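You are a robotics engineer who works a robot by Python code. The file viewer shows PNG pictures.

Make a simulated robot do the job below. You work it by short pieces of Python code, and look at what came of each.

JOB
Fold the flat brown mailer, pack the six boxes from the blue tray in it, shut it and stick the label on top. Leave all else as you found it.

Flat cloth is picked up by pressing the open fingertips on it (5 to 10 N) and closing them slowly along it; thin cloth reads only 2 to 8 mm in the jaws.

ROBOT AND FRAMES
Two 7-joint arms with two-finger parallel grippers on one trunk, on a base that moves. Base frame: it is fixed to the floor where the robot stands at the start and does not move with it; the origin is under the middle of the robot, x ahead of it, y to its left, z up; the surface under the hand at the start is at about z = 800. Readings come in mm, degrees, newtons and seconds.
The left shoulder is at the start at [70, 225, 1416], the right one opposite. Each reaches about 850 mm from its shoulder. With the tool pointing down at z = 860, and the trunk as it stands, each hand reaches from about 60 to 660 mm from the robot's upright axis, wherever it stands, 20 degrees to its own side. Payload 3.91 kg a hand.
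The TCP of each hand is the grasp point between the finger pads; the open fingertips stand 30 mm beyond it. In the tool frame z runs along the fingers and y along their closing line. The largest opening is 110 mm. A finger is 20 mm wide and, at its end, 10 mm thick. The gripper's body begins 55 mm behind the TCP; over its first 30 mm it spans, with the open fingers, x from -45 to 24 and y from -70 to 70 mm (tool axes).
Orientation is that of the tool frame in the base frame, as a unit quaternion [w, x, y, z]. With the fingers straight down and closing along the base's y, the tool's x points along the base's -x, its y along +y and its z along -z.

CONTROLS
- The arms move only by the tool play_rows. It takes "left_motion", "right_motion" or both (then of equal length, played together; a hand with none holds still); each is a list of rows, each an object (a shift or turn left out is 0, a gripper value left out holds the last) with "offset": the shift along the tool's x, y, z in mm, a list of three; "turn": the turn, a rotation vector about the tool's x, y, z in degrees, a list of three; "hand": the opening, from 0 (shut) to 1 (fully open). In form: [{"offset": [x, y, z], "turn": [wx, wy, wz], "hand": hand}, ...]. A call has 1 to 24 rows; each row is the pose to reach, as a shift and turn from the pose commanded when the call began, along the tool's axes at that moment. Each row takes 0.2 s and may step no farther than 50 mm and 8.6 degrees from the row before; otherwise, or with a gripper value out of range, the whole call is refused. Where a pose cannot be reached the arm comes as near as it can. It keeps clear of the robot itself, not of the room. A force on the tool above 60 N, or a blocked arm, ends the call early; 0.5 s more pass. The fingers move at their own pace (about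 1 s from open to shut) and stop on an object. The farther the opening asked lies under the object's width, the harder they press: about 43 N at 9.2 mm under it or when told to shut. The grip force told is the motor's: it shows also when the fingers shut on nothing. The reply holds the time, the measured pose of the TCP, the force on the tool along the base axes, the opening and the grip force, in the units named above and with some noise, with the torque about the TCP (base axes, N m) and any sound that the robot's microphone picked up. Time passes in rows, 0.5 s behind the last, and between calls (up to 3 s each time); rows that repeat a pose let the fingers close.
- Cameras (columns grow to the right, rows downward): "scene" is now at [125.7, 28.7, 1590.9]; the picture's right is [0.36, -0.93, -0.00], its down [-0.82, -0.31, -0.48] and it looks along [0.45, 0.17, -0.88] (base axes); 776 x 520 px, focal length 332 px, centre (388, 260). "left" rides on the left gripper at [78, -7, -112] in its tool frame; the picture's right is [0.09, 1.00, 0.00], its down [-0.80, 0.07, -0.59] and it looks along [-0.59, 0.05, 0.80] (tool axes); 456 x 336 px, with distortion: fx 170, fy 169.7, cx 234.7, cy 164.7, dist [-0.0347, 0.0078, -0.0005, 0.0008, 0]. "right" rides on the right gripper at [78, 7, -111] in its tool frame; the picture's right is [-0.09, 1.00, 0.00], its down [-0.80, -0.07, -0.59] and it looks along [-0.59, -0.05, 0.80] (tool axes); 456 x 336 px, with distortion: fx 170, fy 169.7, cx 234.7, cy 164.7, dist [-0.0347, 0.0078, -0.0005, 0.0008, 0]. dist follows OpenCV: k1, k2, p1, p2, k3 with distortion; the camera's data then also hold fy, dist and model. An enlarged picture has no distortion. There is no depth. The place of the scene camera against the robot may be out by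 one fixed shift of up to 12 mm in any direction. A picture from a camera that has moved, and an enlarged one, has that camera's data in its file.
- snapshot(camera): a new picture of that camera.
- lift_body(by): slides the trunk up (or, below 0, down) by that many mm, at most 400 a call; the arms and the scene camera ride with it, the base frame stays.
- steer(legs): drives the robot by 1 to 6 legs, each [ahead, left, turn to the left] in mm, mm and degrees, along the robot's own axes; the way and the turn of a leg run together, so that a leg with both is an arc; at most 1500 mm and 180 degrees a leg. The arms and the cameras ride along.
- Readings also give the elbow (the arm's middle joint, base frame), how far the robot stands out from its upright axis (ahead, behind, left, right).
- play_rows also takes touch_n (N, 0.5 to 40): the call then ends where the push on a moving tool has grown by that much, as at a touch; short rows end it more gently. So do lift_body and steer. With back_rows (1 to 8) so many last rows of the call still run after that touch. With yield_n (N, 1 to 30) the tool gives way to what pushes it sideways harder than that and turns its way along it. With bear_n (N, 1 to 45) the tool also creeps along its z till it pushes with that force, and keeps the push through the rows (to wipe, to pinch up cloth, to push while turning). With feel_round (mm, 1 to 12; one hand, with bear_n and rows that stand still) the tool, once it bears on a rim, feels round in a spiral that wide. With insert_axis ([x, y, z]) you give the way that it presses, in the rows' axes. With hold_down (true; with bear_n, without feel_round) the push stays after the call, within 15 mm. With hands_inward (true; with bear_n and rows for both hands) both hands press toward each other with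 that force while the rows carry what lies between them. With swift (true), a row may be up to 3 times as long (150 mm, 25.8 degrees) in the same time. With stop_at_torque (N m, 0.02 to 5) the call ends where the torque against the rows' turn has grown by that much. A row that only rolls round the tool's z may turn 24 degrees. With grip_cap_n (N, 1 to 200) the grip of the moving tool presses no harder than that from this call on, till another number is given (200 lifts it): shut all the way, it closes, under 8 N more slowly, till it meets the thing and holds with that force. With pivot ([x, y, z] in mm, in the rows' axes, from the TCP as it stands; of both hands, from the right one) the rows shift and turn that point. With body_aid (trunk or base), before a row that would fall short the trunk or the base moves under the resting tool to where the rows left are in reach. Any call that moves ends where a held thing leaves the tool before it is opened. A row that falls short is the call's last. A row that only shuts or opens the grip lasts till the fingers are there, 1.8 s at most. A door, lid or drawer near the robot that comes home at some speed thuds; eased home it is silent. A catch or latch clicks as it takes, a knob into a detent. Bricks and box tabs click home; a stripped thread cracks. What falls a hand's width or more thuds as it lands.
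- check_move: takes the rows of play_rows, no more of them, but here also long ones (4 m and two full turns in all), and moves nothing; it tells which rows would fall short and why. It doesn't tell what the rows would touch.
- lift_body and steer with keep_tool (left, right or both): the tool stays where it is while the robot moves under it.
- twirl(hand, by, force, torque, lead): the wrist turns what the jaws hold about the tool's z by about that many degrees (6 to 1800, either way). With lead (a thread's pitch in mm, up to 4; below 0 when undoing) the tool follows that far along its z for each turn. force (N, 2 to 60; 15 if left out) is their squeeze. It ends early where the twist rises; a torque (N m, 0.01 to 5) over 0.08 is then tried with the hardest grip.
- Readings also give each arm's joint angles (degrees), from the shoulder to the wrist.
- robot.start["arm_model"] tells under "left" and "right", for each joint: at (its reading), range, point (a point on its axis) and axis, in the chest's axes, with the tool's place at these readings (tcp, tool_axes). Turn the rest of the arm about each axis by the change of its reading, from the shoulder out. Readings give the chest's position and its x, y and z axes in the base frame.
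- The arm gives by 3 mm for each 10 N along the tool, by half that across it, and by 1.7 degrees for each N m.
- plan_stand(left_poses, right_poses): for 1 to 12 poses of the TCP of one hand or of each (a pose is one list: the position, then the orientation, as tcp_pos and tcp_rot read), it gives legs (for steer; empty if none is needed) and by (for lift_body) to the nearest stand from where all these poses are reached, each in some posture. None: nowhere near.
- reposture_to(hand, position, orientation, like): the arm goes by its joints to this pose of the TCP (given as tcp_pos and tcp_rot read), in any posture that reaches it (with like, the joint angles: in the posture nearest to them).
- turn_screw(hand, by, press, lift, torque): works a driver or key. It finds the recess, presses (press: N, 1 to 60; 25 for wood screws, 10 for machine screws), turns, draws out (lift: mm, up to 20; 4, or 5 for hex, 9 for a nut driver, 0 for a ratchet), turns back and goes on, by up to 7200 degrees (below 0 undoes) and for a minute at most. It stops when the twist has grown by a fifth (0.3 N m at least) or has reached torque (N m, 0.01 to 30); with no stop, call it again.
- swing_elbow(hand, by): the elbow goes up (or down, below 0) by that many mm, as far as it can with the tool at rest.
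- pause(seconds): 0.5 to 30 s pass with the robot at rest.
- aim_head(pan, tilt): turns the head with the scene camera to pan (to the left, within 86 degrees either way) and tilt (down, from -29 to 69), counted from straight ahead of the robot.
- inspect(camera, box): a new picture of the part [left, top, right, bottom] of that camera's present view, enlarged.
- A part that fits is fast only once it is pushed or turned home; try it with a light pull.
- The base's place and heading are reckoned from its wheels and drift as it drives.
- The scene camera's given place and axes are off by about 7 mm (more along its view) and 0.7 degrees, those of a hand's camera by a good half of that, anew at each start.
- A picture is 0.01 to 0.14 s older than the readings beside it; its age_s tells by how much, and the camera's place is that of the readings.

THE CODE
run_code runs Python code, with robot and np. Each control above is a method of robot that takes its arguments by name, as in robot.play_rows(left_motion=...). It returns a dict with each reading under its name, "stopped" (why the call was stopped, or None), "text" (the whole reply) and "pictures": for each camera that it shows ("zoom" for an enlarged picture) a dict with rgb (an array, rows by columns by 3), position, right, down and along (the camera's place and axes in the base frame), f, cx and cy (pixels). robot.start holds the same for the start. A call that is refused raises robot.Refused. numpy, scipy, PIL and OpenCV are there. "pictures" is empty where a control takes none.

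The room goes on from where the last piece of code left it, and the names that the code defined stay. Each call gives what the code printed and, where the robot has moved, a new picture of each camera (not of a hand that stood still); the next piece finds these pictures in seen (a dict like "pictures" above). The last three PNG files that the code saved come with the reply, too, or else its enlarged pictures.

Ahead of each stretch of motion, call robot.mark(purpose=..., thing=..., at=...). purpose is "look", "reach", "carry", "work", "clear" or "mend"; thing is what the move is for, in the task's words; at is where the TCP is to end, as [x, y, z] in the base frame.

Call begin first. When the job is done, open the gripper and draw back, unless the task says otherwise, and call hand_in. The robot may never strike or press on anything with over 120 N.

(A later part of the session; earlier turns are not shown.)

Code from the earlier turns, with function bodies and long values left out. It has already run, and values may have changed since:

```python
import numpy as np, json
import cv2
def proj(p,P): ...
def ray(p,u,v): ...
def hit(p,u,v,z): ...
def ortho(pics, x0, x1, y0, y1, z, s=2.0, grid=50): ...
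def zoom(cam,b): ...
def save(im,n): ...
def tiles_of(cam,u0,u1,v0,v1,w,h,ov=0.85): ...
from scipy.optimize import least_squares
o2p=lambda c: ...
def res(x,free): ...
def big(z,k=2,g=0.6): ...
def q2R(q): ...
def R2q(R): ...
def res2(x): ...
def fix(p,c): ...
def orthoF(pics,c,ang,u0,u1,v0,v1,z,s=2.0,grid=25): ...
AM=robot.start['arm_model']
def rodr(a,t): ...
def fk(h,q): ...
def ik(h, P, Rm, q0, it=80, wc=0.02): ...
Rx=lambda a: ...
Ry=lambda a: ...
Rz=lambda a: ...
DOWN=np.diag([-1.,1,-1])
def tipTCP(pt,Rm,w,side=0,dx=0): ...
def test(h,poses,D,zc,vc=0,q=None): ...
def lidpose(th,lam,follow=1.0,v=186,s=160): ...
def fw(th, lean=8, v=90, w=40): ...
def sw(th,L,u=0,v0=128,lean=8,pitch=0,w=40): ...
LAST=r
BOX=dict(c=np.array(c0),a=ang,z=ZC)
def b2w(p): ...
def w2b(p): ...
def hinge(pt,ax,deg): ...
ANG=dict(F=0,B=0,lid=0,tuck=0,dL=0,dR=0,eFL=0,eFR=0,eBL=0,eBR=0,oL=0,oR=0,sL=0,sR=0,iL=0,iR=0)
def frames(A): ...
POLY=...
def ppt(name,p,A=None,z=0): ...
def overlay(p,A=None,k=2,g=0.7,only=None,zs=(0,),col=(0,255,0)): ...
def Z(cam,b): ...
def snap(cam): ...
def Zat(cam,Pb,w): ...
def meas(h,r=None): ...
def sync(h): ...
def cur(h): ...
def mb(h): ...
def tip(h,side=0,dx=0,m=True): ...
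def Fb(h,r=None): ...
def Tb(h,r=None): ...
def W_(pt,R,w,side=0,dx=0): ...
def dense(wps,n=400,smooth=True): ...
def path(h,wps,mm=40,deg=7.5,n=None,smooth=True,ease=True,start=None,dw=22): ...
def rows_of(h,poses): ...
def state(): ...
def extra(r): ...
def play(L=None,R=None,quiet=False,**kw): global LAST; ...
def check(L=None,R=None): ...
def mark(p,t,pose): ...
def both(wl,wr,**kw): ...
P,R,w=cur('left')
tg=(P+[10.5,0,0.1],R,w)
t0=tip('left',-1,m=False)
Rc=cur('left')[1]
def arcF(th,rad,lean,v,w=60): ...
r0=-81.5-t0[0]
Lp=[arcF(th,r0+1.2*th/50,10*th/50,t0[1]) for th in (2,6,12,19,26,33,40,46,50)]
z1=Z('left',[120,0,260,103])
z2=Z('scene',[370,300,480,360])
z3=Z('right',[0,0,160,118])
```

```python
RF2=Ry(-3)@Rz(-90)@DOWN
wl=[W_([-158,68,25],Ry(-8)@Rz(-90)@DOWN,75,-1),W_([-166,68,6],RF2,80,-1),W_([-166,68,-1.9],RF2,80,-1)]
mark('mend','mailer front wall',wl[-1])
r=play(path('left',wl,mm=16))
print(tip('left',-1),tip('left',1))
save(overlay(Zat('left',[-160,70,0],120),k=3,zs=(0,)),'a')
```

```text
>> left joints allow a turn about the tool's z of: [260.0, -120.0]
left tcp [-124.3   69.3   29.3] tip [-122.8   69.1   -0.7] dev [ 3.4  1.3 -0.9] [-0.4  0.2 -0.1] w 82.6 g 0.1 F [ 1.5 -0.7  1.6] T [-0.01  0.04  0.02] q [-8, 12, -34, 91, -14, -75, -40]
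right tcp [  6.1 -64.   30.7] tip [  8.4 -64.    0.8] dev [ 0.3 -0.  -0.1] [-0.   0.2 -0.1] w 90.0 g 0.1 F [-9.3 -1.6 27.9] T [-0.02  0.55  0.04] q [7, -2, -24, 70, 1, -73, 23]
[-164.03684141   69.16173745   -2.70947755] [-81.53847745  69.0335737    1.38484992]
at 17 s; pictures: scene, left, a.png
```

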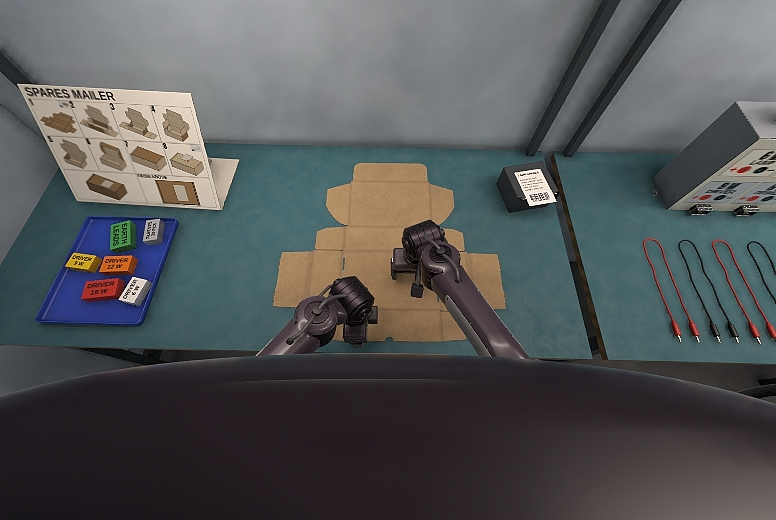

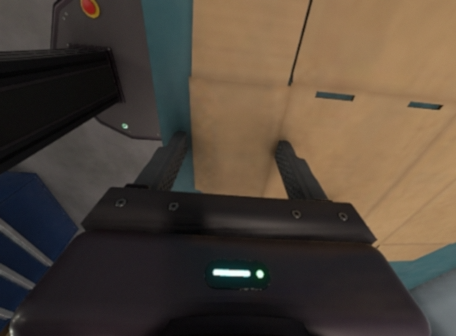

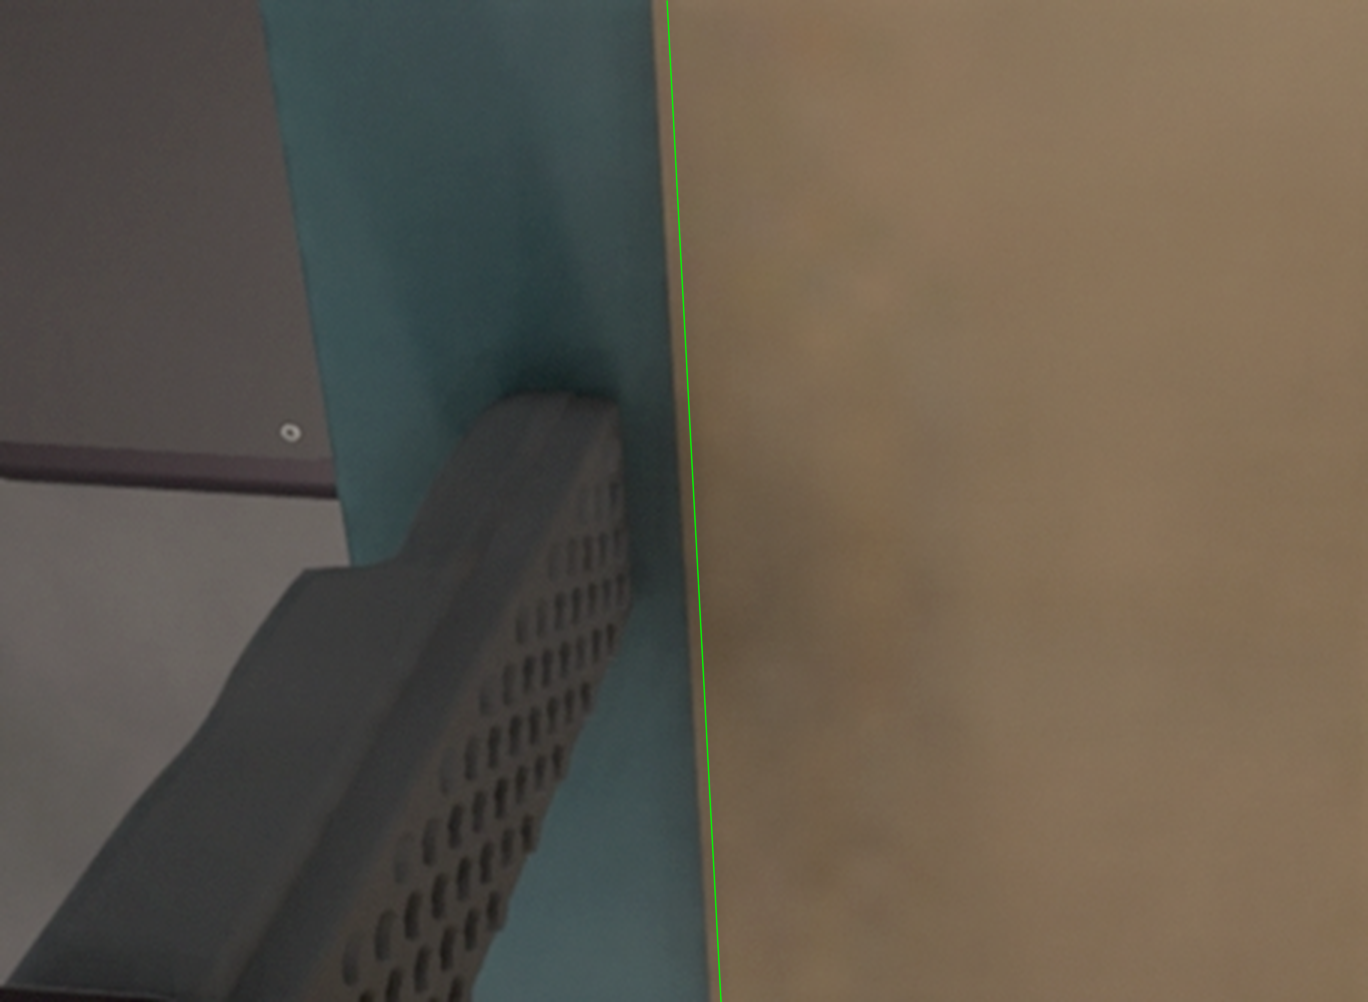

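```python
LOG=[]
_state=state
def state():
    _state();LOG.append({k:v for k,v in LAST.items() if k not in('pictures','text')})
    print('  chest',w2b(LAST['chest position']).round(1),'t',LAST['clock'])
state()
P,R,w=cur('left')
tg=(P+[9.5,0,0.2],R,w)
mark('work','mailer front wall',tg)
r=play(path('left',[tg],mm=4,ease=False))
print(tip('left',-1),tip('left',1))
```

```text
left tcp [-124.3   69.3   29.3] tip [-122.8   69.1   -0.7] dev [ 3.4  1.3 -0.9] [-0.4  0.2 -0.1] w 82.6 g 0.1 F [ 1.5 -0.7  1.6] T [-0.01  0.04  0.02] q [-8, 12, -34, 91, -14, -75, -40]
right tcp [  6.1 -64.   30.7] tip [  8.4 -64.    0.8] dev [ 0.3 -0.  -0.1] [-0.   0.2 -0.1] w 90.0 g 0.1 F [-9.3 -1.6 27.9] T [-0.02  0.55  0.04] q [7, -2, -24, 70, 1, -73, 23]
  chest [-453.1    4.8  614.5] t 17.3
  >> left joints allow a turn about the tool's z of: [260.0, -120.0]
left tcp [-121.7   68.5   28.5] tip [-120.6   68.4   -1.5] dev [-3.5  0.5 -1.9] [-0.2  1.  -0.2] w 80.8 g 3.8 F [-7.8  0.8  3.1] T [-0.02  0.44  0.08] q [-7, 10, -33, 89, -15, -76, -41]
right tcp [  6.  -63.9  30.8] tip [  8.4 -63.8   0.9] dev [0.3 0.1 0. ] [0.1 0.  0. ] w 90.0 g 0.1 F [-6.8 -1.4 26.2] T [-0.08  0.43  0.02] q [7, -2, -24, 70, 1, -73, 23]
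  chest [-453.6    5.1  612.5] t 18.3
[-160.98494652   68.50791786   -2.88626226] [-8.02341295e+01  6.82756955e+01 -7.70584880e-02]
at 18 s; pictures: scene, left
```

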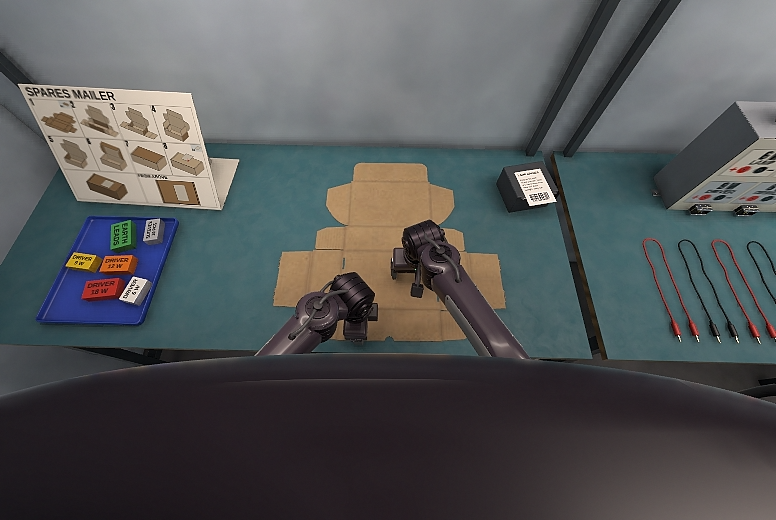

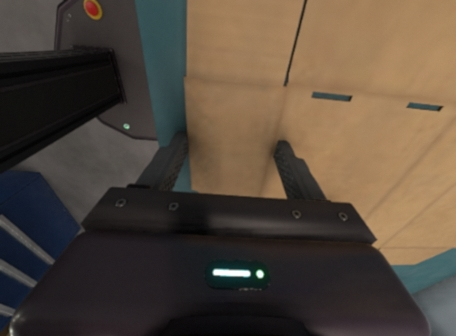

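```python
t0=tip('left',-1,m=False);print(t0)
Rc=cur('left')[1]
r0=-81.5-t0[0]
def arcF(th,rad,lean,v=68,w=80):
    pt=np.array([-81.5-rad*np.cos(np.radians(th)),v,-1.6+rad*np.sin(np.radians(th))])
    return W_(pt,Ry(-lean)@Rc,w,-1)
Lp=[arcF(1.5,r0-1,.5),arcF(4.5,r0-2,1),arcF(9,r0-2,2)]
mark('work','mailer front wall',Lp[-1])
r=play(Lp)
print(tip('left',-1),tip('left',1))
ANG['F']=8
save(overlay(Z('left',[130,20,330,200]),k=3,zs=(0,)),'a')
```

```text
[-156.5   68.    -1.7]
  >> left joints allow a turn about the tool's z of: [260.0, -130.0]
left tcp [-117.9   69.8   40. ] tip [-115.8   69.7   10.1] dev [-1.5  1.8 -3.2] [-0.2  1.1 -0.6] w 80.6 g 4.2 F [-7.8  2.8 -1. ] T [ 0.01  0.19 -0.01] q [-8, 12, -35, 92, -14, -76, -40]
right tcp [  6.2 -64.4  30.7] tip [  8.8 -64.5   0.8] dev [ 0.5 -0.5 -0.1] [-0.1 -0.4 -0.3] w 90.1 g 0.1 F [-5.2 -3.2 27.1] T [-0.12  0.36 -0.1 ] q [7, -2, -24, 70, 2, -73, 23]
  chest [-453.4    4.6  613.2] t 19.4
[-156.03713903   70.09479335    7.34416034] [-75.62593784  69.25551895  12.79341176]
at 19 s; pictures: scene, left, a.png
```

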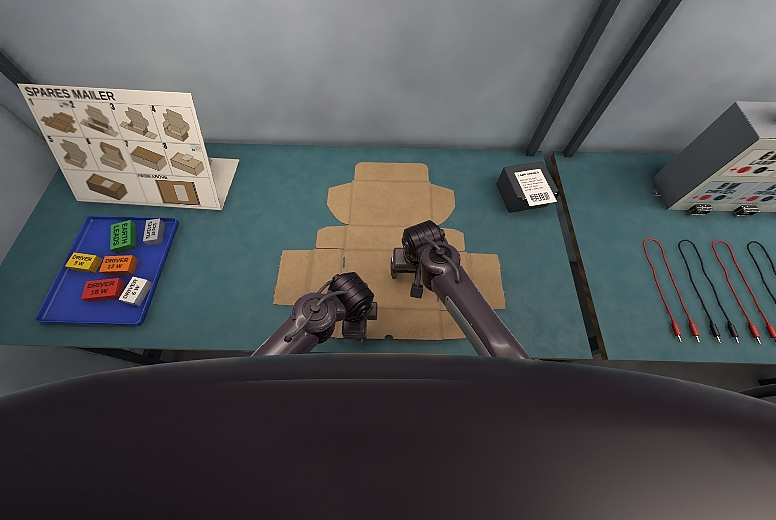

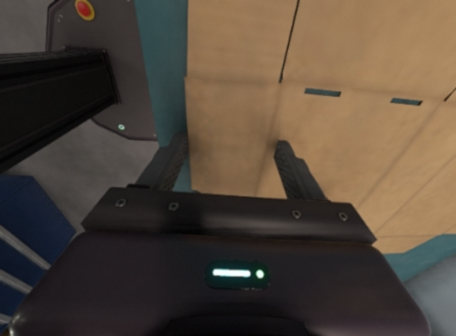

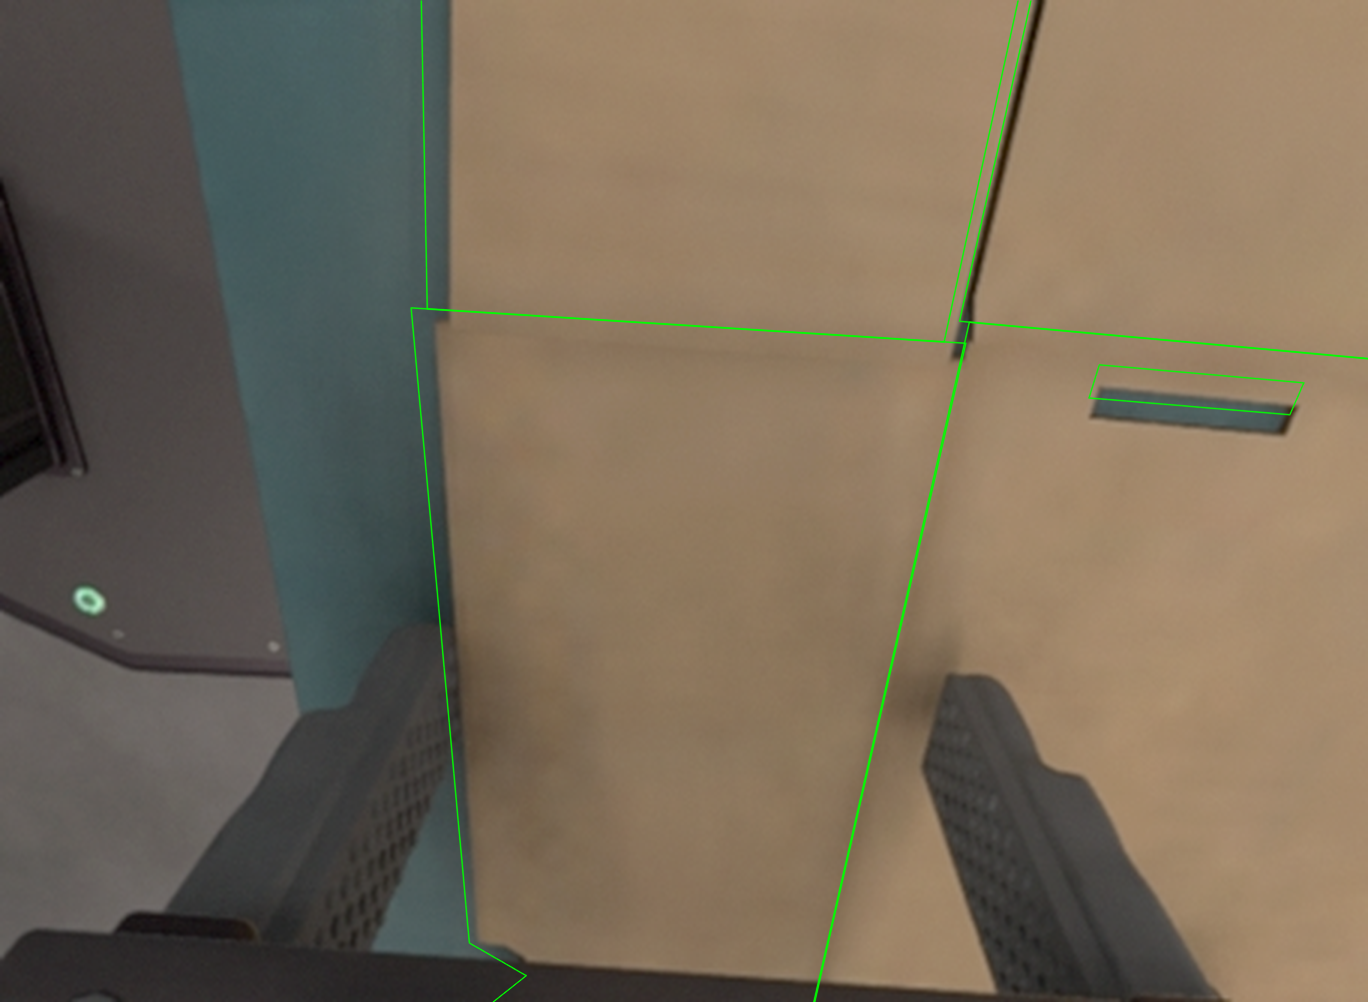

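```python
def mf(h,r=None):
    r=r or LAST
    return (Rz(-BOX['a'])@np.array(r[h+'_mean force'])).round(2) if h+'_mean force' in r else None
def arcF(th,rad,lean,v=68,w=80,hu=-80.5):
    pt=np.array([hu-rad*np.cos(np.radians(th)),v,-1.6+rad*np.sin(np.radians(th))])
    return W_(pt,Ry(-lean)@Rc,w,-1)
print(tip('left',-1,m=False))
Lp=[arcF(12,74.2,6),arcF(17,74,12),arcF(23,74,18),arcF(27,74,22)]
check(Lp+[arcF(40,74,27),arcF(60,74,27)])
mark('work','mailer front wall',Lp[-1])
r=play(Lp+[Lp[-1]]*2)
print(tip('left',-1),mf('left'))
ANG['F']=25
save(overlay(Z('left',[130,20,330,200]),k=3,zs=(0,)),'a')
```

```text
[-153.60124886   68.            9.81971595]
check 6 rows: every row is in reach
  >> left joints allow a turn about the tool's z of: [270.0, -150.0]
left tcp [-120.4   68.4   74.6] tip [-107.8   68.2   47.4] dev [ 2.5  0.4 -1.5] [-0.3  0.1 -0. ] w 79.6 g 0.0 F [-0.1  0.4  0.1] T [0.   0.02 0.02] q [7, 33, -72, 104, 19, -66, -33]
right tcp [  6.6 -64.3  30.7] tip [  9.1 -64.4   0.8] dev [ 0.8 -0.4 -0.1] [ 0.1 -0.2 -0.5] w 90.1 g 0.1 F [-6.9 -3.5 28.5] T [-0.07  0.43 -0.12] q [7, -2, -24, 70, 2, -73, 23]
  chest [-453.7    5.1  613.4] t 20.7
[-143.86681032   68.1717625    30.65116976] [0.11 0.31 0.34]
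at 21 s; pictures: scene, left, a.png
```

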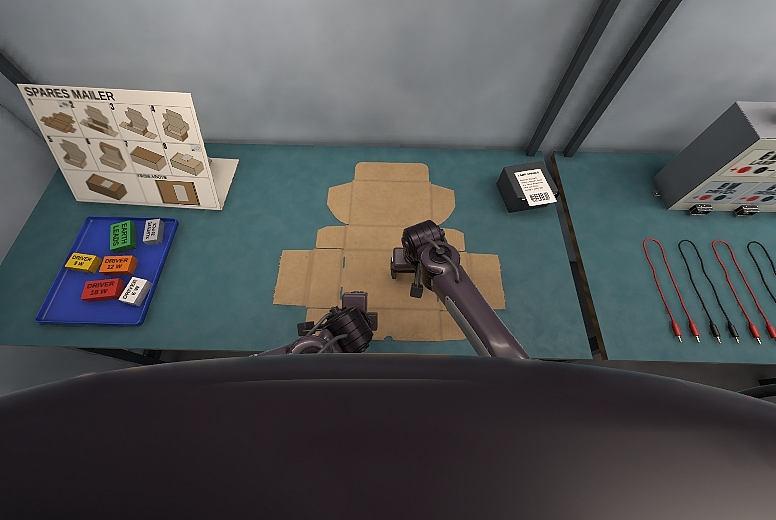

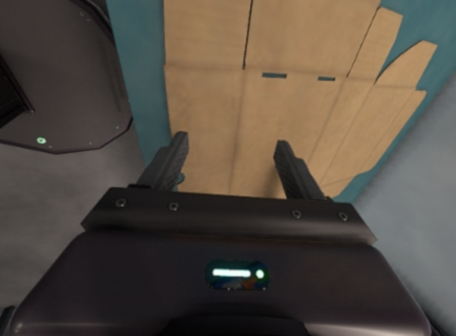

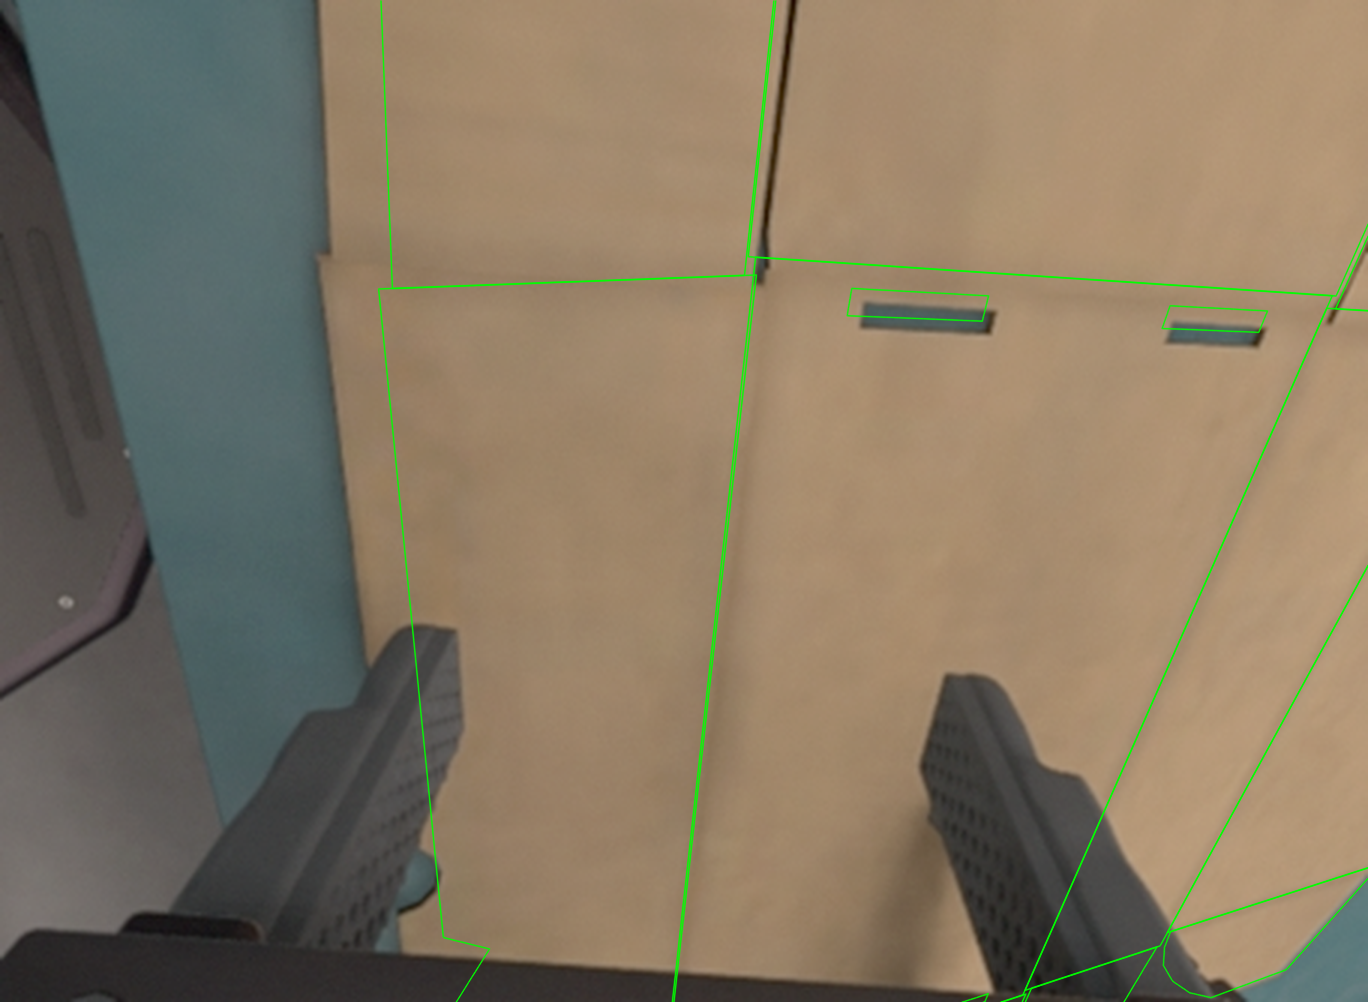

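```python
ANG['F']=0
def LF(u,z,lean,v=100,w=45): return W_([u,v,z],Ry(-lean)@Rz(-90)@DOWN,w,-1)
for lean in(12,18,25):
    check(path('left',[LF(-205,20,lean),LF(-213,-15,lean),LF(-200,-15,lean),LF(-195,15,lean),LF(-160,50,lean),LF(-95,50,lean)],mm=25))
P,R,w=cur('right')
check(None,path('right',[(P+[-45,0,0],R,w)],mm=12))
```

```text
check 13 rows: every row is in reach
check 13 rows: every row is in reach
check 13 rows: every row is in reach
check 5 rows: every row is in reach
at 21 s; pictures: scene
```

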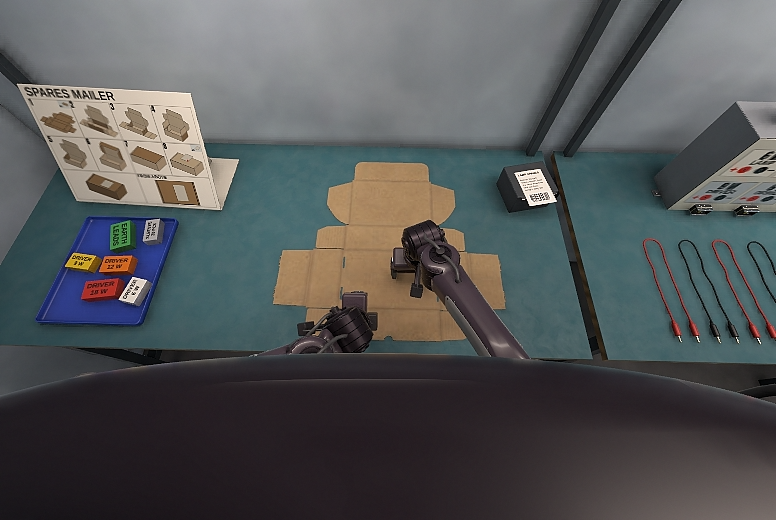

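```python
P,R,w=cur('right')
tg=(P+[-50,0,0],R,w)
mark('carry','flat brown mailer (front wall over the bench edge)',tg)
r=play(None,path('right',[tg],mm=12),bear_n=14,hold_down=True)
save(overlay(Z('scene',[265,170,525,350])),'a')
```

```text
>> right joints allow a turn about the tool's z of: [60.0, -340.0]
left tcp [-118.1   67.8   74. ] tip [-105.7   67.7   46.7] dev [ 4.7 -0.2 -2.1] [-0.3  0.5 -0.1] w 79.6 g 0.1 F [ 0.7  0.7 -0.1] T [-0.02  0.02  0.  ] q [7, 33, -72, 104, 19, -66, -33]
right tcp [-33.  -62.9  31. ] tip [-29.5 -62.9   1.2] dev [0. 0. 0.] [0. 0. 0.] w 90.2 g 0.3 F [14.3 -1.  18.4] T [-0.15 -0.28  0.1 ] q [-1, 3, -29, 80, 5, -72, 24]
  chest [-448.4    4.5  613.3] t 22.3
at 22 s; pictures: scene, right, a.png
```

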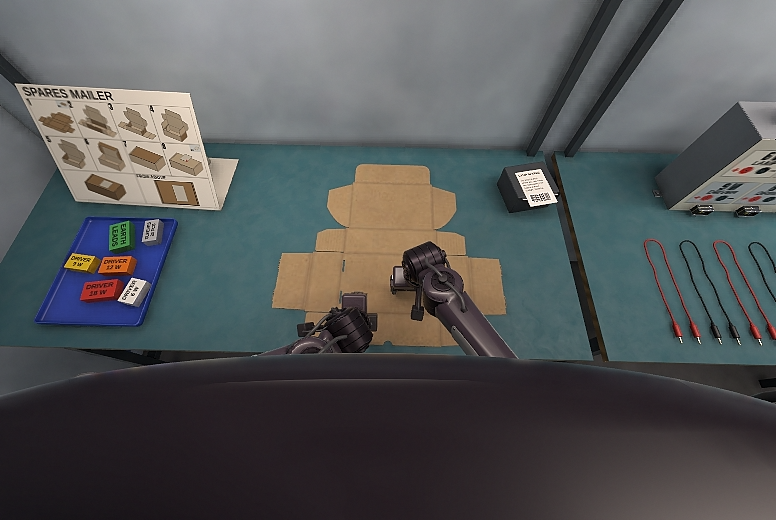

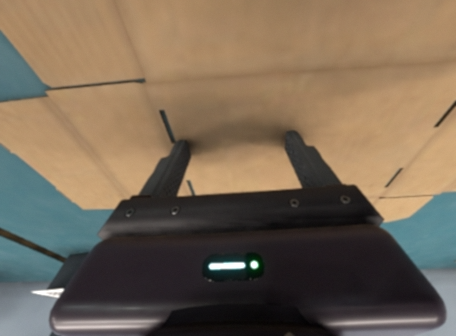

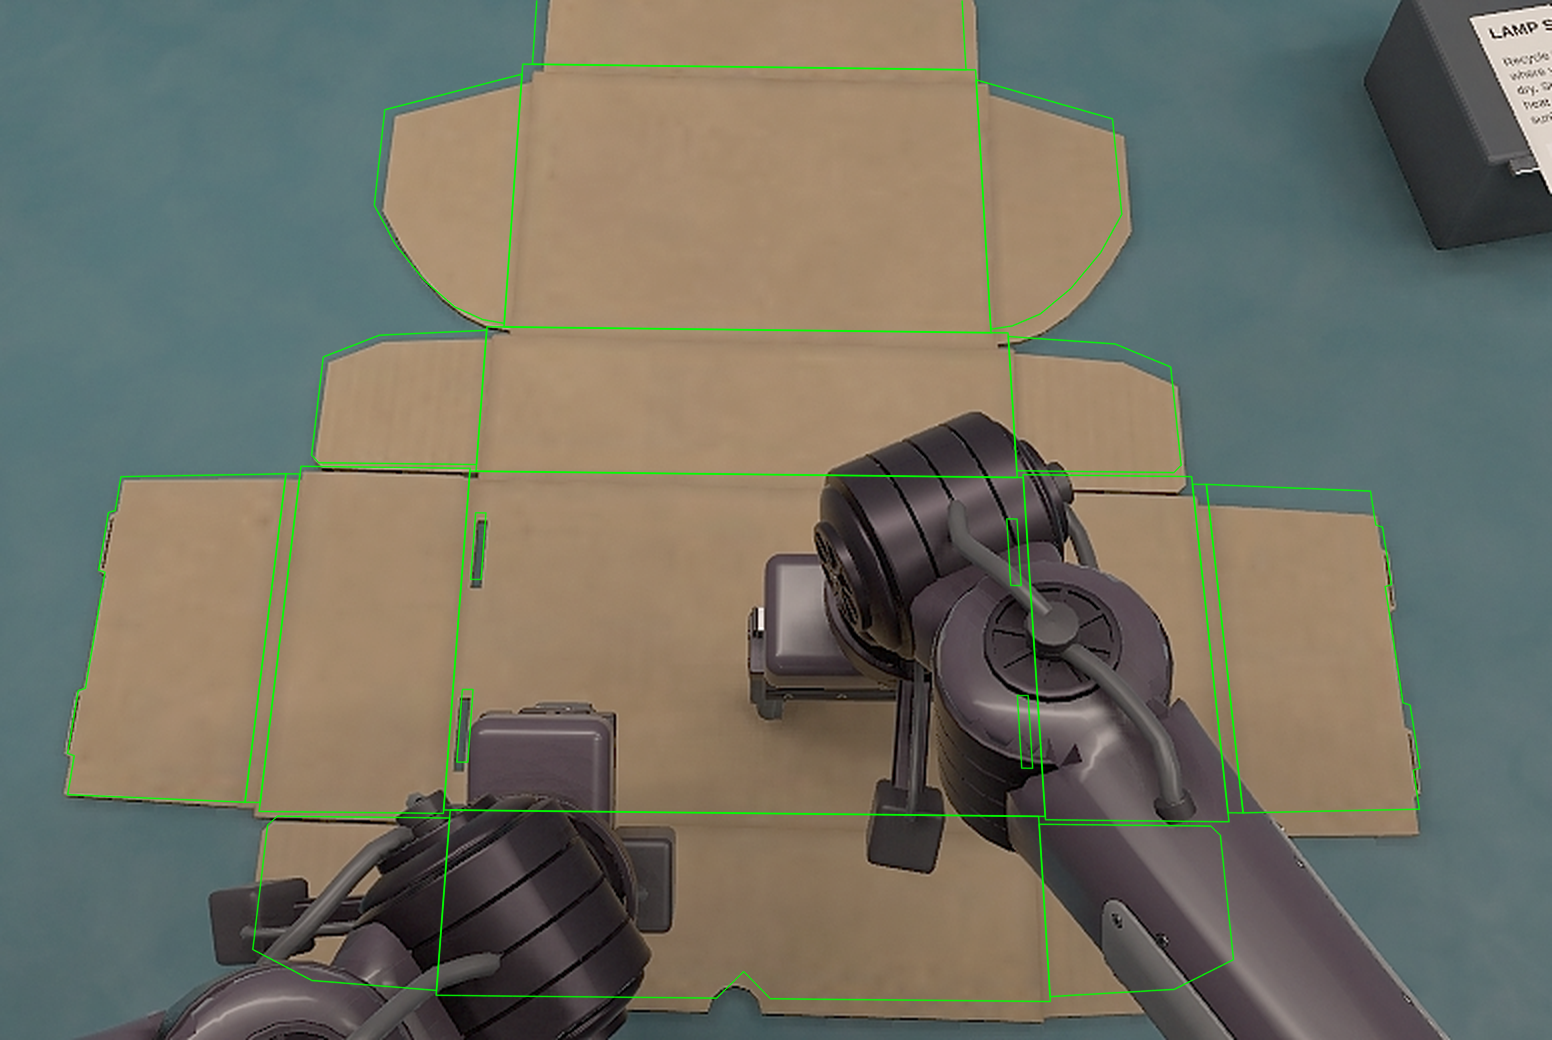

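```python
def Rdir(d,xh):
    d=np.asarray(d,float);d=d/np.linalg.norm(d);x=np.asarray(xh,float)-d*(d@xh);x/=np.linalg.norm(x)
    return np.c_[x,np.cross(d,x),d]
def rod(psi,tau,s=1):
    p,t=np.radians([psi,tau]);d=[np.sin(p)*np.cos(t),-s*np.cos(p)*np.cos(t),-np.sin(t)]
    return Rdir(d,np.array([-np.cos(p),-s*np.sin(p),0]))
def lidrod(th,psi,tau,s=160,v=135,off=14):
    t=np.radians(th);pt=np.array([81.5+s*np.cos(t)+off*np.sin(t),v,s*np.sin(t)-off*np.cos(t)])
    return W_(pt,rod(psi,tau),0)
seqL=[W_([150,260,60],rod(45,40),0),lidrod(17,45,22),lidrod(30,40,12),lidrod(45,32,5),lidrod(65,22,5),lidrod(90,15,10),lidrod(120,22,20),W_([100,180,45],rod(15,40),0),W_([25,100,45],rod(25,45),0)]
def ikbest(h,seq,D,vc,zc):
    best=None
    for q0 in ([20,40,-35,70,-40,0,40],[10,20,-30,80,-20,-50,0],[30,10,10,50,-40,-40,30],[0,60,-60,80,0,0,0]):
        q=np.array(q0,float);out=[];mm=1e9;err=0
        for P,Rm,w in seq:
            q,ep,er=ik(h,np.array([P[0]+D-4,P[1]-vc,P[2]+802.4-zc]),Rm,q)
            rg=np.array(AM[h]['range']);mm=min(mm,np.minimum(q-rg[:,0],rg[:,1]-q).min());err=max(err,ep+er);out.append(q.round().astype(int).tolist())
        sc=mm-err
        if best is None or sc>best[0]:best=(sc,mm,err,out)
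    return best
for D in(380,410,440):
  for vc in(0,100,180):
    print(D,vc,[(zc,)+tuple(np.round(ikbest('left',seqL,D,vc,zc)[1:3],0).tolist()) for zc in(1416,1330,1250,1170)])
```

```text
380 0 [(1416, 24.0, 0.0), (1330, 30.0, 0.0), (1250, 23.0, 0.0), (1170, 14.0, 0.0)]
380 100 [(1416, 27.0, 0.0), (1330, 30.0, 0.0), (1250, 19.0, 0.0), (1170, 10.0, 0.0)]
380 180 [(1416, 20.0, 0.0), (1330, 30.0, 0.0), (1250, 21.0, 0.0), (1170, 12.0, 0.0)]
410 0 [(1416, 3.0, 2.0), (1330, 29.0, 0.0), (1250, 27.0, 0.0), (1170, 19.0, 0.0)]
410 100 [(1416, 5.0, 1.0), (1330, 29.0, 0.0), (1250, 24.0, 0.0), (1170, 15.0, 0.0)]
410 180 [(1416, 2.0, 51.0), (1330, 27.0, 0.0), (1250, 25.0, 0.0), (1170, 14.0, 0.0)]
440 0 [(1416, 16.0, 24.0), (1330, 29.0, 0.0), (1250, 27.0, 0.0), (1170, 20.0, 0.0)]
440 100 [(1416, 2.0, 21.0), (1330, 29.0, 0.0), (1250, 26.0, 0.0), (1170, 17.0, 0.0)]
440 180 [(1416, 2.0, 31.0), (1330, 24.0, 0.0), (1250, 25.0, 0.0), (1170, 15.0, 0.0)]
at 22 s; pictures: none, as the robot has not moved
```

```python
def fit(obs,keys=(),pose=True,prior=None):
    c,a=BOX['c'].copy(),BOX['a'];A0=dict(ANG);Rb=Rz(a)[:2,:2]
    def setx(x):
        if pose:BOX['c']=c+Rb@x[:2];BOX['a']=a+x[2]
        for i,k in enumerate(keys):ANG[k]=x[3+i]
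    def f(x):
        setx(x);r=[]
        for p,k,uv,n,pt in obs:
            W=b2w(ppt(n,pt))[0];dist=(W-p['position'])@p['along']
            r+=list((proj(p,W)-np.array(uv)/k)*dist/p['f'])
        return np.r_[r,x[:3]*.01,[(x[3+i]-A0[k])*.01 for i,k in enumerate(keys)]]
    s=least_squares(f,np.r_[0,0,0,[A0[k] for k in keys]]);setx(s.x)
    print('shift',s.x[:3].round(1),{k:round(ANG[k],1) for k in keys},'res',s.fun[:2*len(obs)].round(1).tolist())
TABLE_EDGE=[b2w([-185.5,200,0]),b2w([-191.5,-300,0])]
p=Z('scene',[265,170,525,350])
fit([(p,2,(395,116),'dL',(289,186.3)),(p,2,(1124,136),'dR',(289,-186.3)),(p,2,(122,479),'iL',(76.5,289.5)),(p,2,(65,796),'iL',(-76.5,289.5)),(p,2,(1376,515),'iR',(76.5,-289.5)),(p,2,(1418,834),'iR',(-76.5,-289.5))])
print(BOX,[w2b(e).round(1) for e in TABLE_EDGE]);state()
RP=Ry(2)@DOWN
wl=[W_([-20,200,55],Ry(-10)@Rz(-35)@DOWN,30),W_([80,250,22],Ry(-2)@DOWN,0),W_([88,250,4],RP,0,0,10)]
wr=[W_([-25,-75,22],Ry(-4)@DOWN,80),W_([80,-235,22],Ry(-2)@DOWN,0),W_([88,-250,4],RP,0,0,10)]
Lp,Rp=both(wl,wr);check(Lp,Rp)
```

```text
shift [-6.5  0.3 -1.1] {} res [-0.4, -0.7, -0.0, -0.6, 0.5, -0.1, -0.7, 0.4, 0.1, -0.4, 0.5, 0.9]
{'c': array([593.09083956, 229.59159082]), 'a': np.float64(-16.913940802971076), 'z': 802.4} [array([-182.7,  196.3,    0. ]), array([-179.4, -303.8,    0. ])]
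left tcp [-112.9   65.4   74. ] tip [-100.4   65.5   46.7] dev [ 4.7 -0.1 -2.1] [-0.3  0.5 -0.1] w 79.6 g 0.1 F [ 0.7  0.7 -0.1] T [-0.02  0.02  0.  ] q [7, 33, -72, 104, 19, -66, -33]
right tcp [-25.3 -63.7  31. ] tip [-21.8 -63.7   1.2] dev [0. 0. 0.] [0. 0. 0.] w 90.2 g 0.3 F [14.3 -0.8 18.4] T [-0.14 -0.28  0.1 ] q [-1, 3, -29, 80, 5, -72, 24]
  chest [-441.9   -4.1  613.3] t 22.3
check 14 rows: every row is in reach
at 22 s; pictures: scene, 153_zoom.png
```

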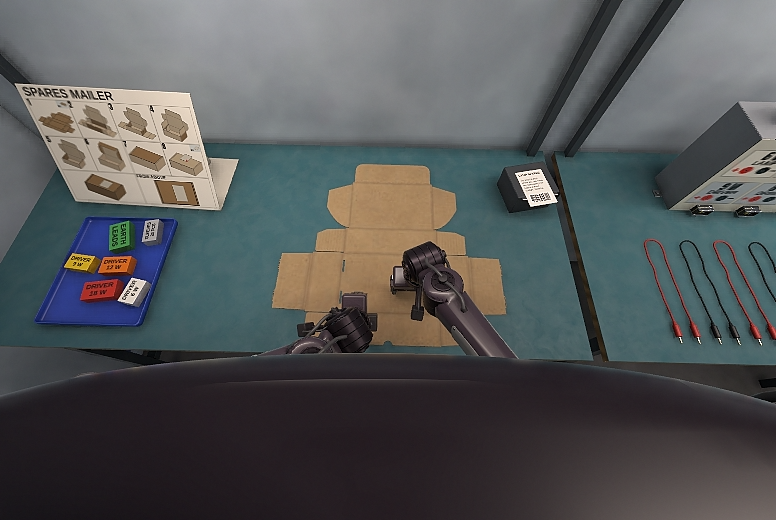

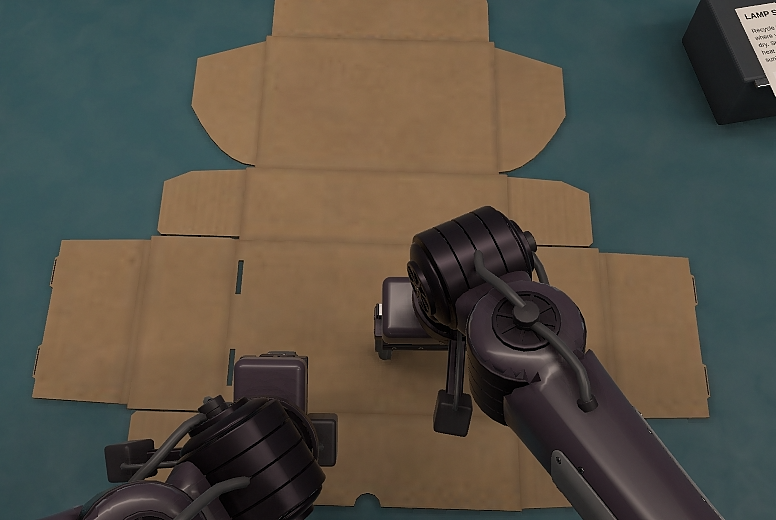

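```python
_play=play
def play(L=None,R=None,auto=True,**kw):
    r=_play(L,R,**kw)
    if auto:
        for h,ps in(('left',L),('right',R)):
            if np.linalg.norm(Fb(h))<2.0:sync(h)
    return r
sync('left')
wl=[W_([-20,200,55],Ry(-10)@Rz(-35)@DOWN,30),W_([88,250,10],RP,0,0,10)]
wr=[W_([-15,-70,28],Ry(-4)@DOWN,85),W_([60,-200,35],Ry(-2)@DOWN,15),W_([96,-250,16],RP,0,0,10)]
Lp,Rp=both(wl,wr)
mark('reach','flat brown mailer (side flap edges)',wl[-1])
play(Lp,Rp);print(tip('left',0,10),tip('right',0,10))
```

```text
>> left joints allow a turn about the tool's z of: [310.0, -320.0] | right joints allow a turn about the tool's z of: [310.0, -310.0]
left tcp [ 98.1 248.6  41.1] tip [ 97.1 248.7  11.1] dev [-0.9 -1.4  1.5] [ 0.2 -0.1 -0.1] w 0.0 g 33.1 F [ 0.  0. -1.] T [-0.01  0.01 -0.01] q [24, 0, 2, 51, 2, -77, -5]
right tcp [  96.2 -252.2   29.8] tip [ 9.430e+01 -2.521e+02 -1.000e-01] dev [-10.8  -2.2 -15.8] [0.3 1.7 0.1] w 0.0 g 29.5 F [ 0.2  0.1 -0.3] T [-0.02 -0.03  0.02] q [24, 4, 3, 49, -10, -76, 6]
  chest [-438.9   -4.6  611.8] t 26.2
[ 87.14519994 248.72579087  11.44453767] [  84.30809703 -252.09087935    0.51741412]
at 26 s; pictures: scene, right, left
```

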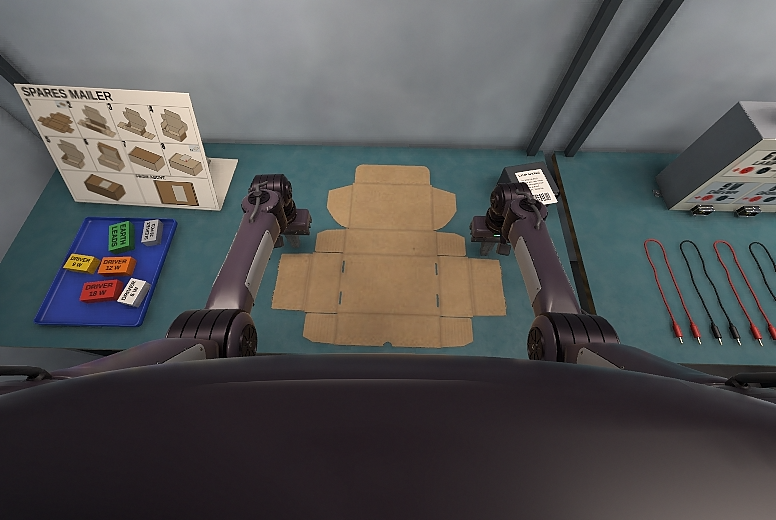

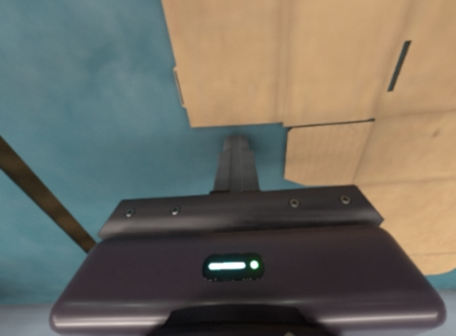

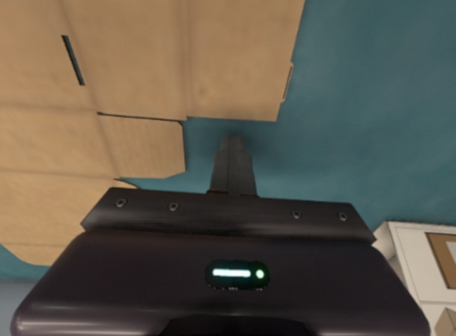

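```python
wl=[W_([83,249,-1.5],RP,0,0,10)];wr=[W_([83,-251,-1.5],RP,0,0,10)]
mark('carry','flat brown mailer (front part over the bench edge)',W_([-48,249,-3],RP,0,0,10))
Lp,Rp=both(wl,wr,mm=7,ease=False);play(Lp,Rp)
print(tip('left',0,10),tip('right',0,10))
Lp=path('left',[(cur('left')[0]+[-133,0,0],RP,0)],mm=16);Rp=path('right',[(cur('right')[0]+[-133,0,0],RP,0)],mm=16)
play(Lp,Rp,bear_n=2.5)
print(tip('left',0,10),tip('right',0,10))
```

```text
>> left joints allow a turn about the tool's z of: [310.0, -320.0] | right joints allow a turn about the tool's z of: [320.0, -310.0]
left tcp [ 93.5 250.5  27.6] tip [ 92.5 250.6  -2.4] dev [-0.6  1.5 -0.5] [ 0.2 -0.1 -0.1] w 0.0 g 33.3 F [1.2 0.6 0.1] T [-0.01  0.04  0.02] q [24, 1, 2, 49, 2, -74, -5]
right tcp [  93.3 -251.2   28.4] tip [  92.4 -251.2   -1.6] dev [-0.7 -0.2  0.3] [-0.1 -0.2 -0.5] w 0.0 g 29.8 F [ 0.6  0.3 -0.6] T [0.02 0.01 0.  ] q [21, 4, 2, 52, -9, -75, 7]
  chest [-438.8   -4.7  611.8] t 27.1
[ 82.48291096 250.65272144  -2.05546233] [  82.36864027 -251.14214821   -1.26193124]
  >> left joints allow a turn about the tool's z of: [320.0, -90.0] | right joints allow a turn about the tool's z of: [110.0, -320.0]
left tcp [-40.3 249.   27. ] tip [-41.3 248.8  -3. ] dev [0. 0. 0.] [0. 0. 0.] w 0.0 g 33.0 F [-0.3  0.3  0.9] T [ 0.01  0.   -0.01] q [-4, -1, 4, 83, 1, -80, -6]
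right tcp [ -39.5 -251.5   26.5] tip [ -40.6 -251.6   -3.5] dev [0. 0. 0.] [0. 0. 0.] w 0.0 g 30.1 F [-0.1 -0.4  1.9] T [-0.02 -0.06 -0.01] q [-6, 2, 5, 84, -12, -80, 8]
  chest [-443.    -4.2  612.9] t 29.5
[-51.26784635 248.81330146  -2.64640672] [ -50.60927961 -251.55186515   -3.12163243]
at 30 s; pictures: scene, right, left
```

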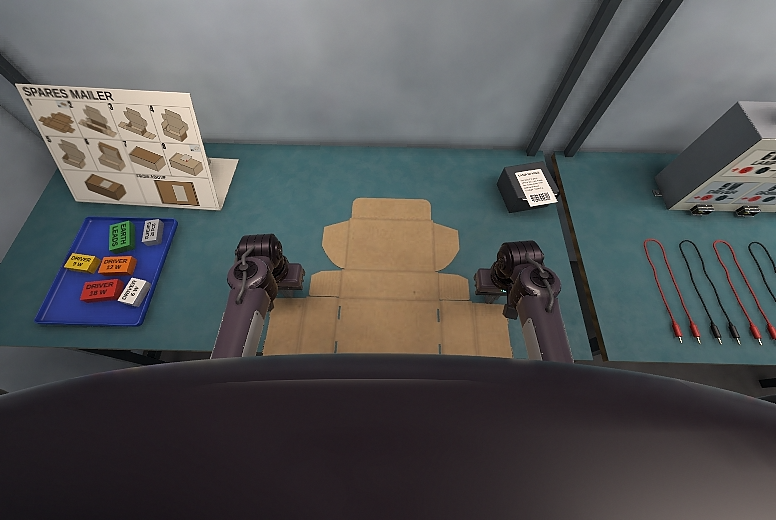

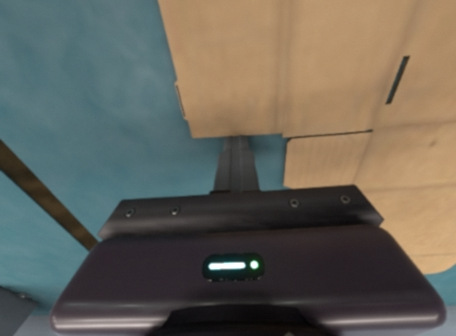

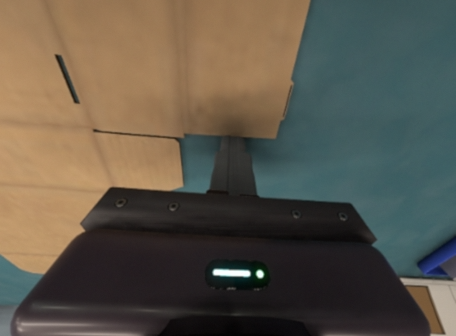

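```python
BOX['c']=b2w([-129,0,0])[:2]
def boxpts(x0,x1,y0,y1,z0,z1,st=6):
    g=[np.linspace(a,b,max(2,int(np.ceil(abs(b-a)/st))+1)) for a,b in((x0,x1),(y0,y1),(z0,z1))]
    P=np.stack(np.meshgrid(*g,indexing='ij'),-1).reshape(-1,3)
    m=np.zeros(len(P),bool)
    for i in range(3):m|=(P[:,i]==g[i][0])|(P[:,i]==g[i][-1])
    return P[m]
_s=np.random.default_rng(0).normal(size=(900,3));SPH=_s/np.linalg.norm(_s,axis=1)[:,None]
_t=np.linspace(0,2*np.pi,36,endpoint=False)
def handpts(h,w):
    cy=-7 if h=='left' else 7;o={}
    for n,s in(('f+',1),('f-',-1)):
        o[n]=np.vstack([boxpts(-10,10,s*w/2,s*(w/2+10),15,30,3.4),boxpts(-10,10,s*w/2,s*(w/2+14),-48,15,4),boxpts(-14,14,s*w/2,s*(w/2+15),-72,-48)])
    o['body']=np.vstack([boxpts(-25,25,-52,52,-105,-55),boxpts(-45,-25,-27,27,-100,-57)])
    o['cam']=np.vstack([boxpts(66,108,cy-19,cy+19,-142,-100),boxpts(25,80,cy-8,cy+8,-135,-115)])
    o['wrist']=np.vstack([np.c_[38*np.cos(_t),38*np.sin(_t),np.full(36,z)] for z in np.arange(-105,-160,-8.)]+[SPH*60+[0,0,-190]])
    return o
def polydist(P2,poly):
    poly=np.array(poly,float);a=poly;b=np.roll(poly,-1,0);ab=b-a
    t=np.clip(((P2[:,None]-a)*ab).sum(-1)/(ab*ab).sum(-1),0,1)
    d=np.linalg.norm(P2[:,None]-a-t[...,None]*ab,axis=-1).min(1)
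    y=P2[:,None,1];cond=(a[:,1]>y)!=(b[:,1]>y)
    with np.errstate(all='ignore'):xi=a[:,0]+(y-a[:,1])*ab[:,0]/ab[:,1]
    inside=(cond&(P2[:,None,0]<xi)).sum(1)%2==1
    return np.where(inside,0,d)
def edge_u(v=0):
    a,b=[w2b(e) for e in TABLE_EDGE];return a[0]+(v-a[1])*(b[0]-a[0])/(b[1]-a[1])
def clear(h,pose,A=None,Tb_=None,lim=10,other=None):
    P,R,w=pose;T=frames(A or ANG);out=[]
    for part,pts in handpts(h,w).items():
        Wp=pts@R.T+P
        for n,poly in POLY.items():
            Ti=np.linalg.inv((Tb_ if Tb_ is not None else np.eye(4))@T[n]);q=Wp@Ti[:3,:3].T+Ti[:3,3]
            m=np.abs(q[:,2]+1.5)<lim+2
            if not m.any():continue
            q=q[m];dp=polydist(q[:,:2],poly);dz=np.abs(q[:,2]+1.5)-1.5
            d=np.where(dp>0,np.hypot(dp,np.maximum(dz,0)),dz).min()
            if d<lim:out.append(f'{part}/{n}:{d:.0f}')
        du=np.maximum(edge_u()-Wp[:,0],0);dz=Wp[:,2]+3;d=np.where(du>0,np.hypot(du,np.maximum(dz,0)),dz).min()
        if d<lim:out.append(f'{part}/table:{d:.0f}')
    if other is not None:
        from scipy.spatial import cKDTree
        oh='right' if h=='left' else 'left'
        a=np.vstack(list(handpts(h,w).values()))@R.T+P;b=np.vstack(list(handpts(oh,other[2]).values()))@other[1].T+other[0]
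        out.append(f'hands:{cKDTree(a).query(b)[0].min():.0f}')
    return ' '.join(out)
def tiltT(deg):
    e=np.array([edge_u(),0,-3.]);T=np.eye(4);T[:3,:3]=Ry(-deg);T[:3,3]=e-Ry(-deg)@e;return T
def drawhand(im,p,k,h,pose=None):
    P,R=pose[:2] if pose else mb(h);w=pose[2] if pose else LAST[h+'_gripper_width']
    for part,pts in handpts(h,w).items():
        uv=proj(p,b2w(pts@R.T+P))*k
        cv2.polylines(im,[cv2.convexHull(uv.astype(np.float32)).astype(np.int32)],True,(255,255,0),1,cv2.LINE_AA)
    return im
p=Z('scene',[210,185,570,375]);im=overlay(p);drawhand(im,p,2,'left');drawhand(im,p,2,'right');save(im,'a')
print(edge_u())
for psi,tau,u in((45,22,240),(35,25,255),(25,25,255),(30,30,260)):
    for tl in(10,13):
        z=(u-edge_u())*np.tan(np.radians(tl))-3
        pose=W_([u,150,z-28],rod(psi,tau),0)
        print(psi,tau,u,tl,round(z),clear('left',pose,Tb_=tiltT(tl),lim=15))
```

```text
-52.40321751726742
45 22 240 10 49 f+/dL:4 f+/table:14 f-/dL:-1 body/eBL:10 body/table:7
45 22 240 13 65 f+/dL:2 f-/dL:-1 body/eBL:11
35 25 255 10 51 f+/dL:1 f-/dL:-1 body/table:15
35 25 255 13 68 f+/dL:-1 f-/dL:-1
25 25 255 10 51 f+/dL:2 f-/dL:-1 body/table:15
25 25 255 13 68 f+/dL:1 f-/dL:-1
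30 30 260 10 52 f+/dL:-1 f-/dL:-1
30 30 260 13 69 f+/dL:-1 f-/dL:-1
at 30 s; pictures: a.png
```

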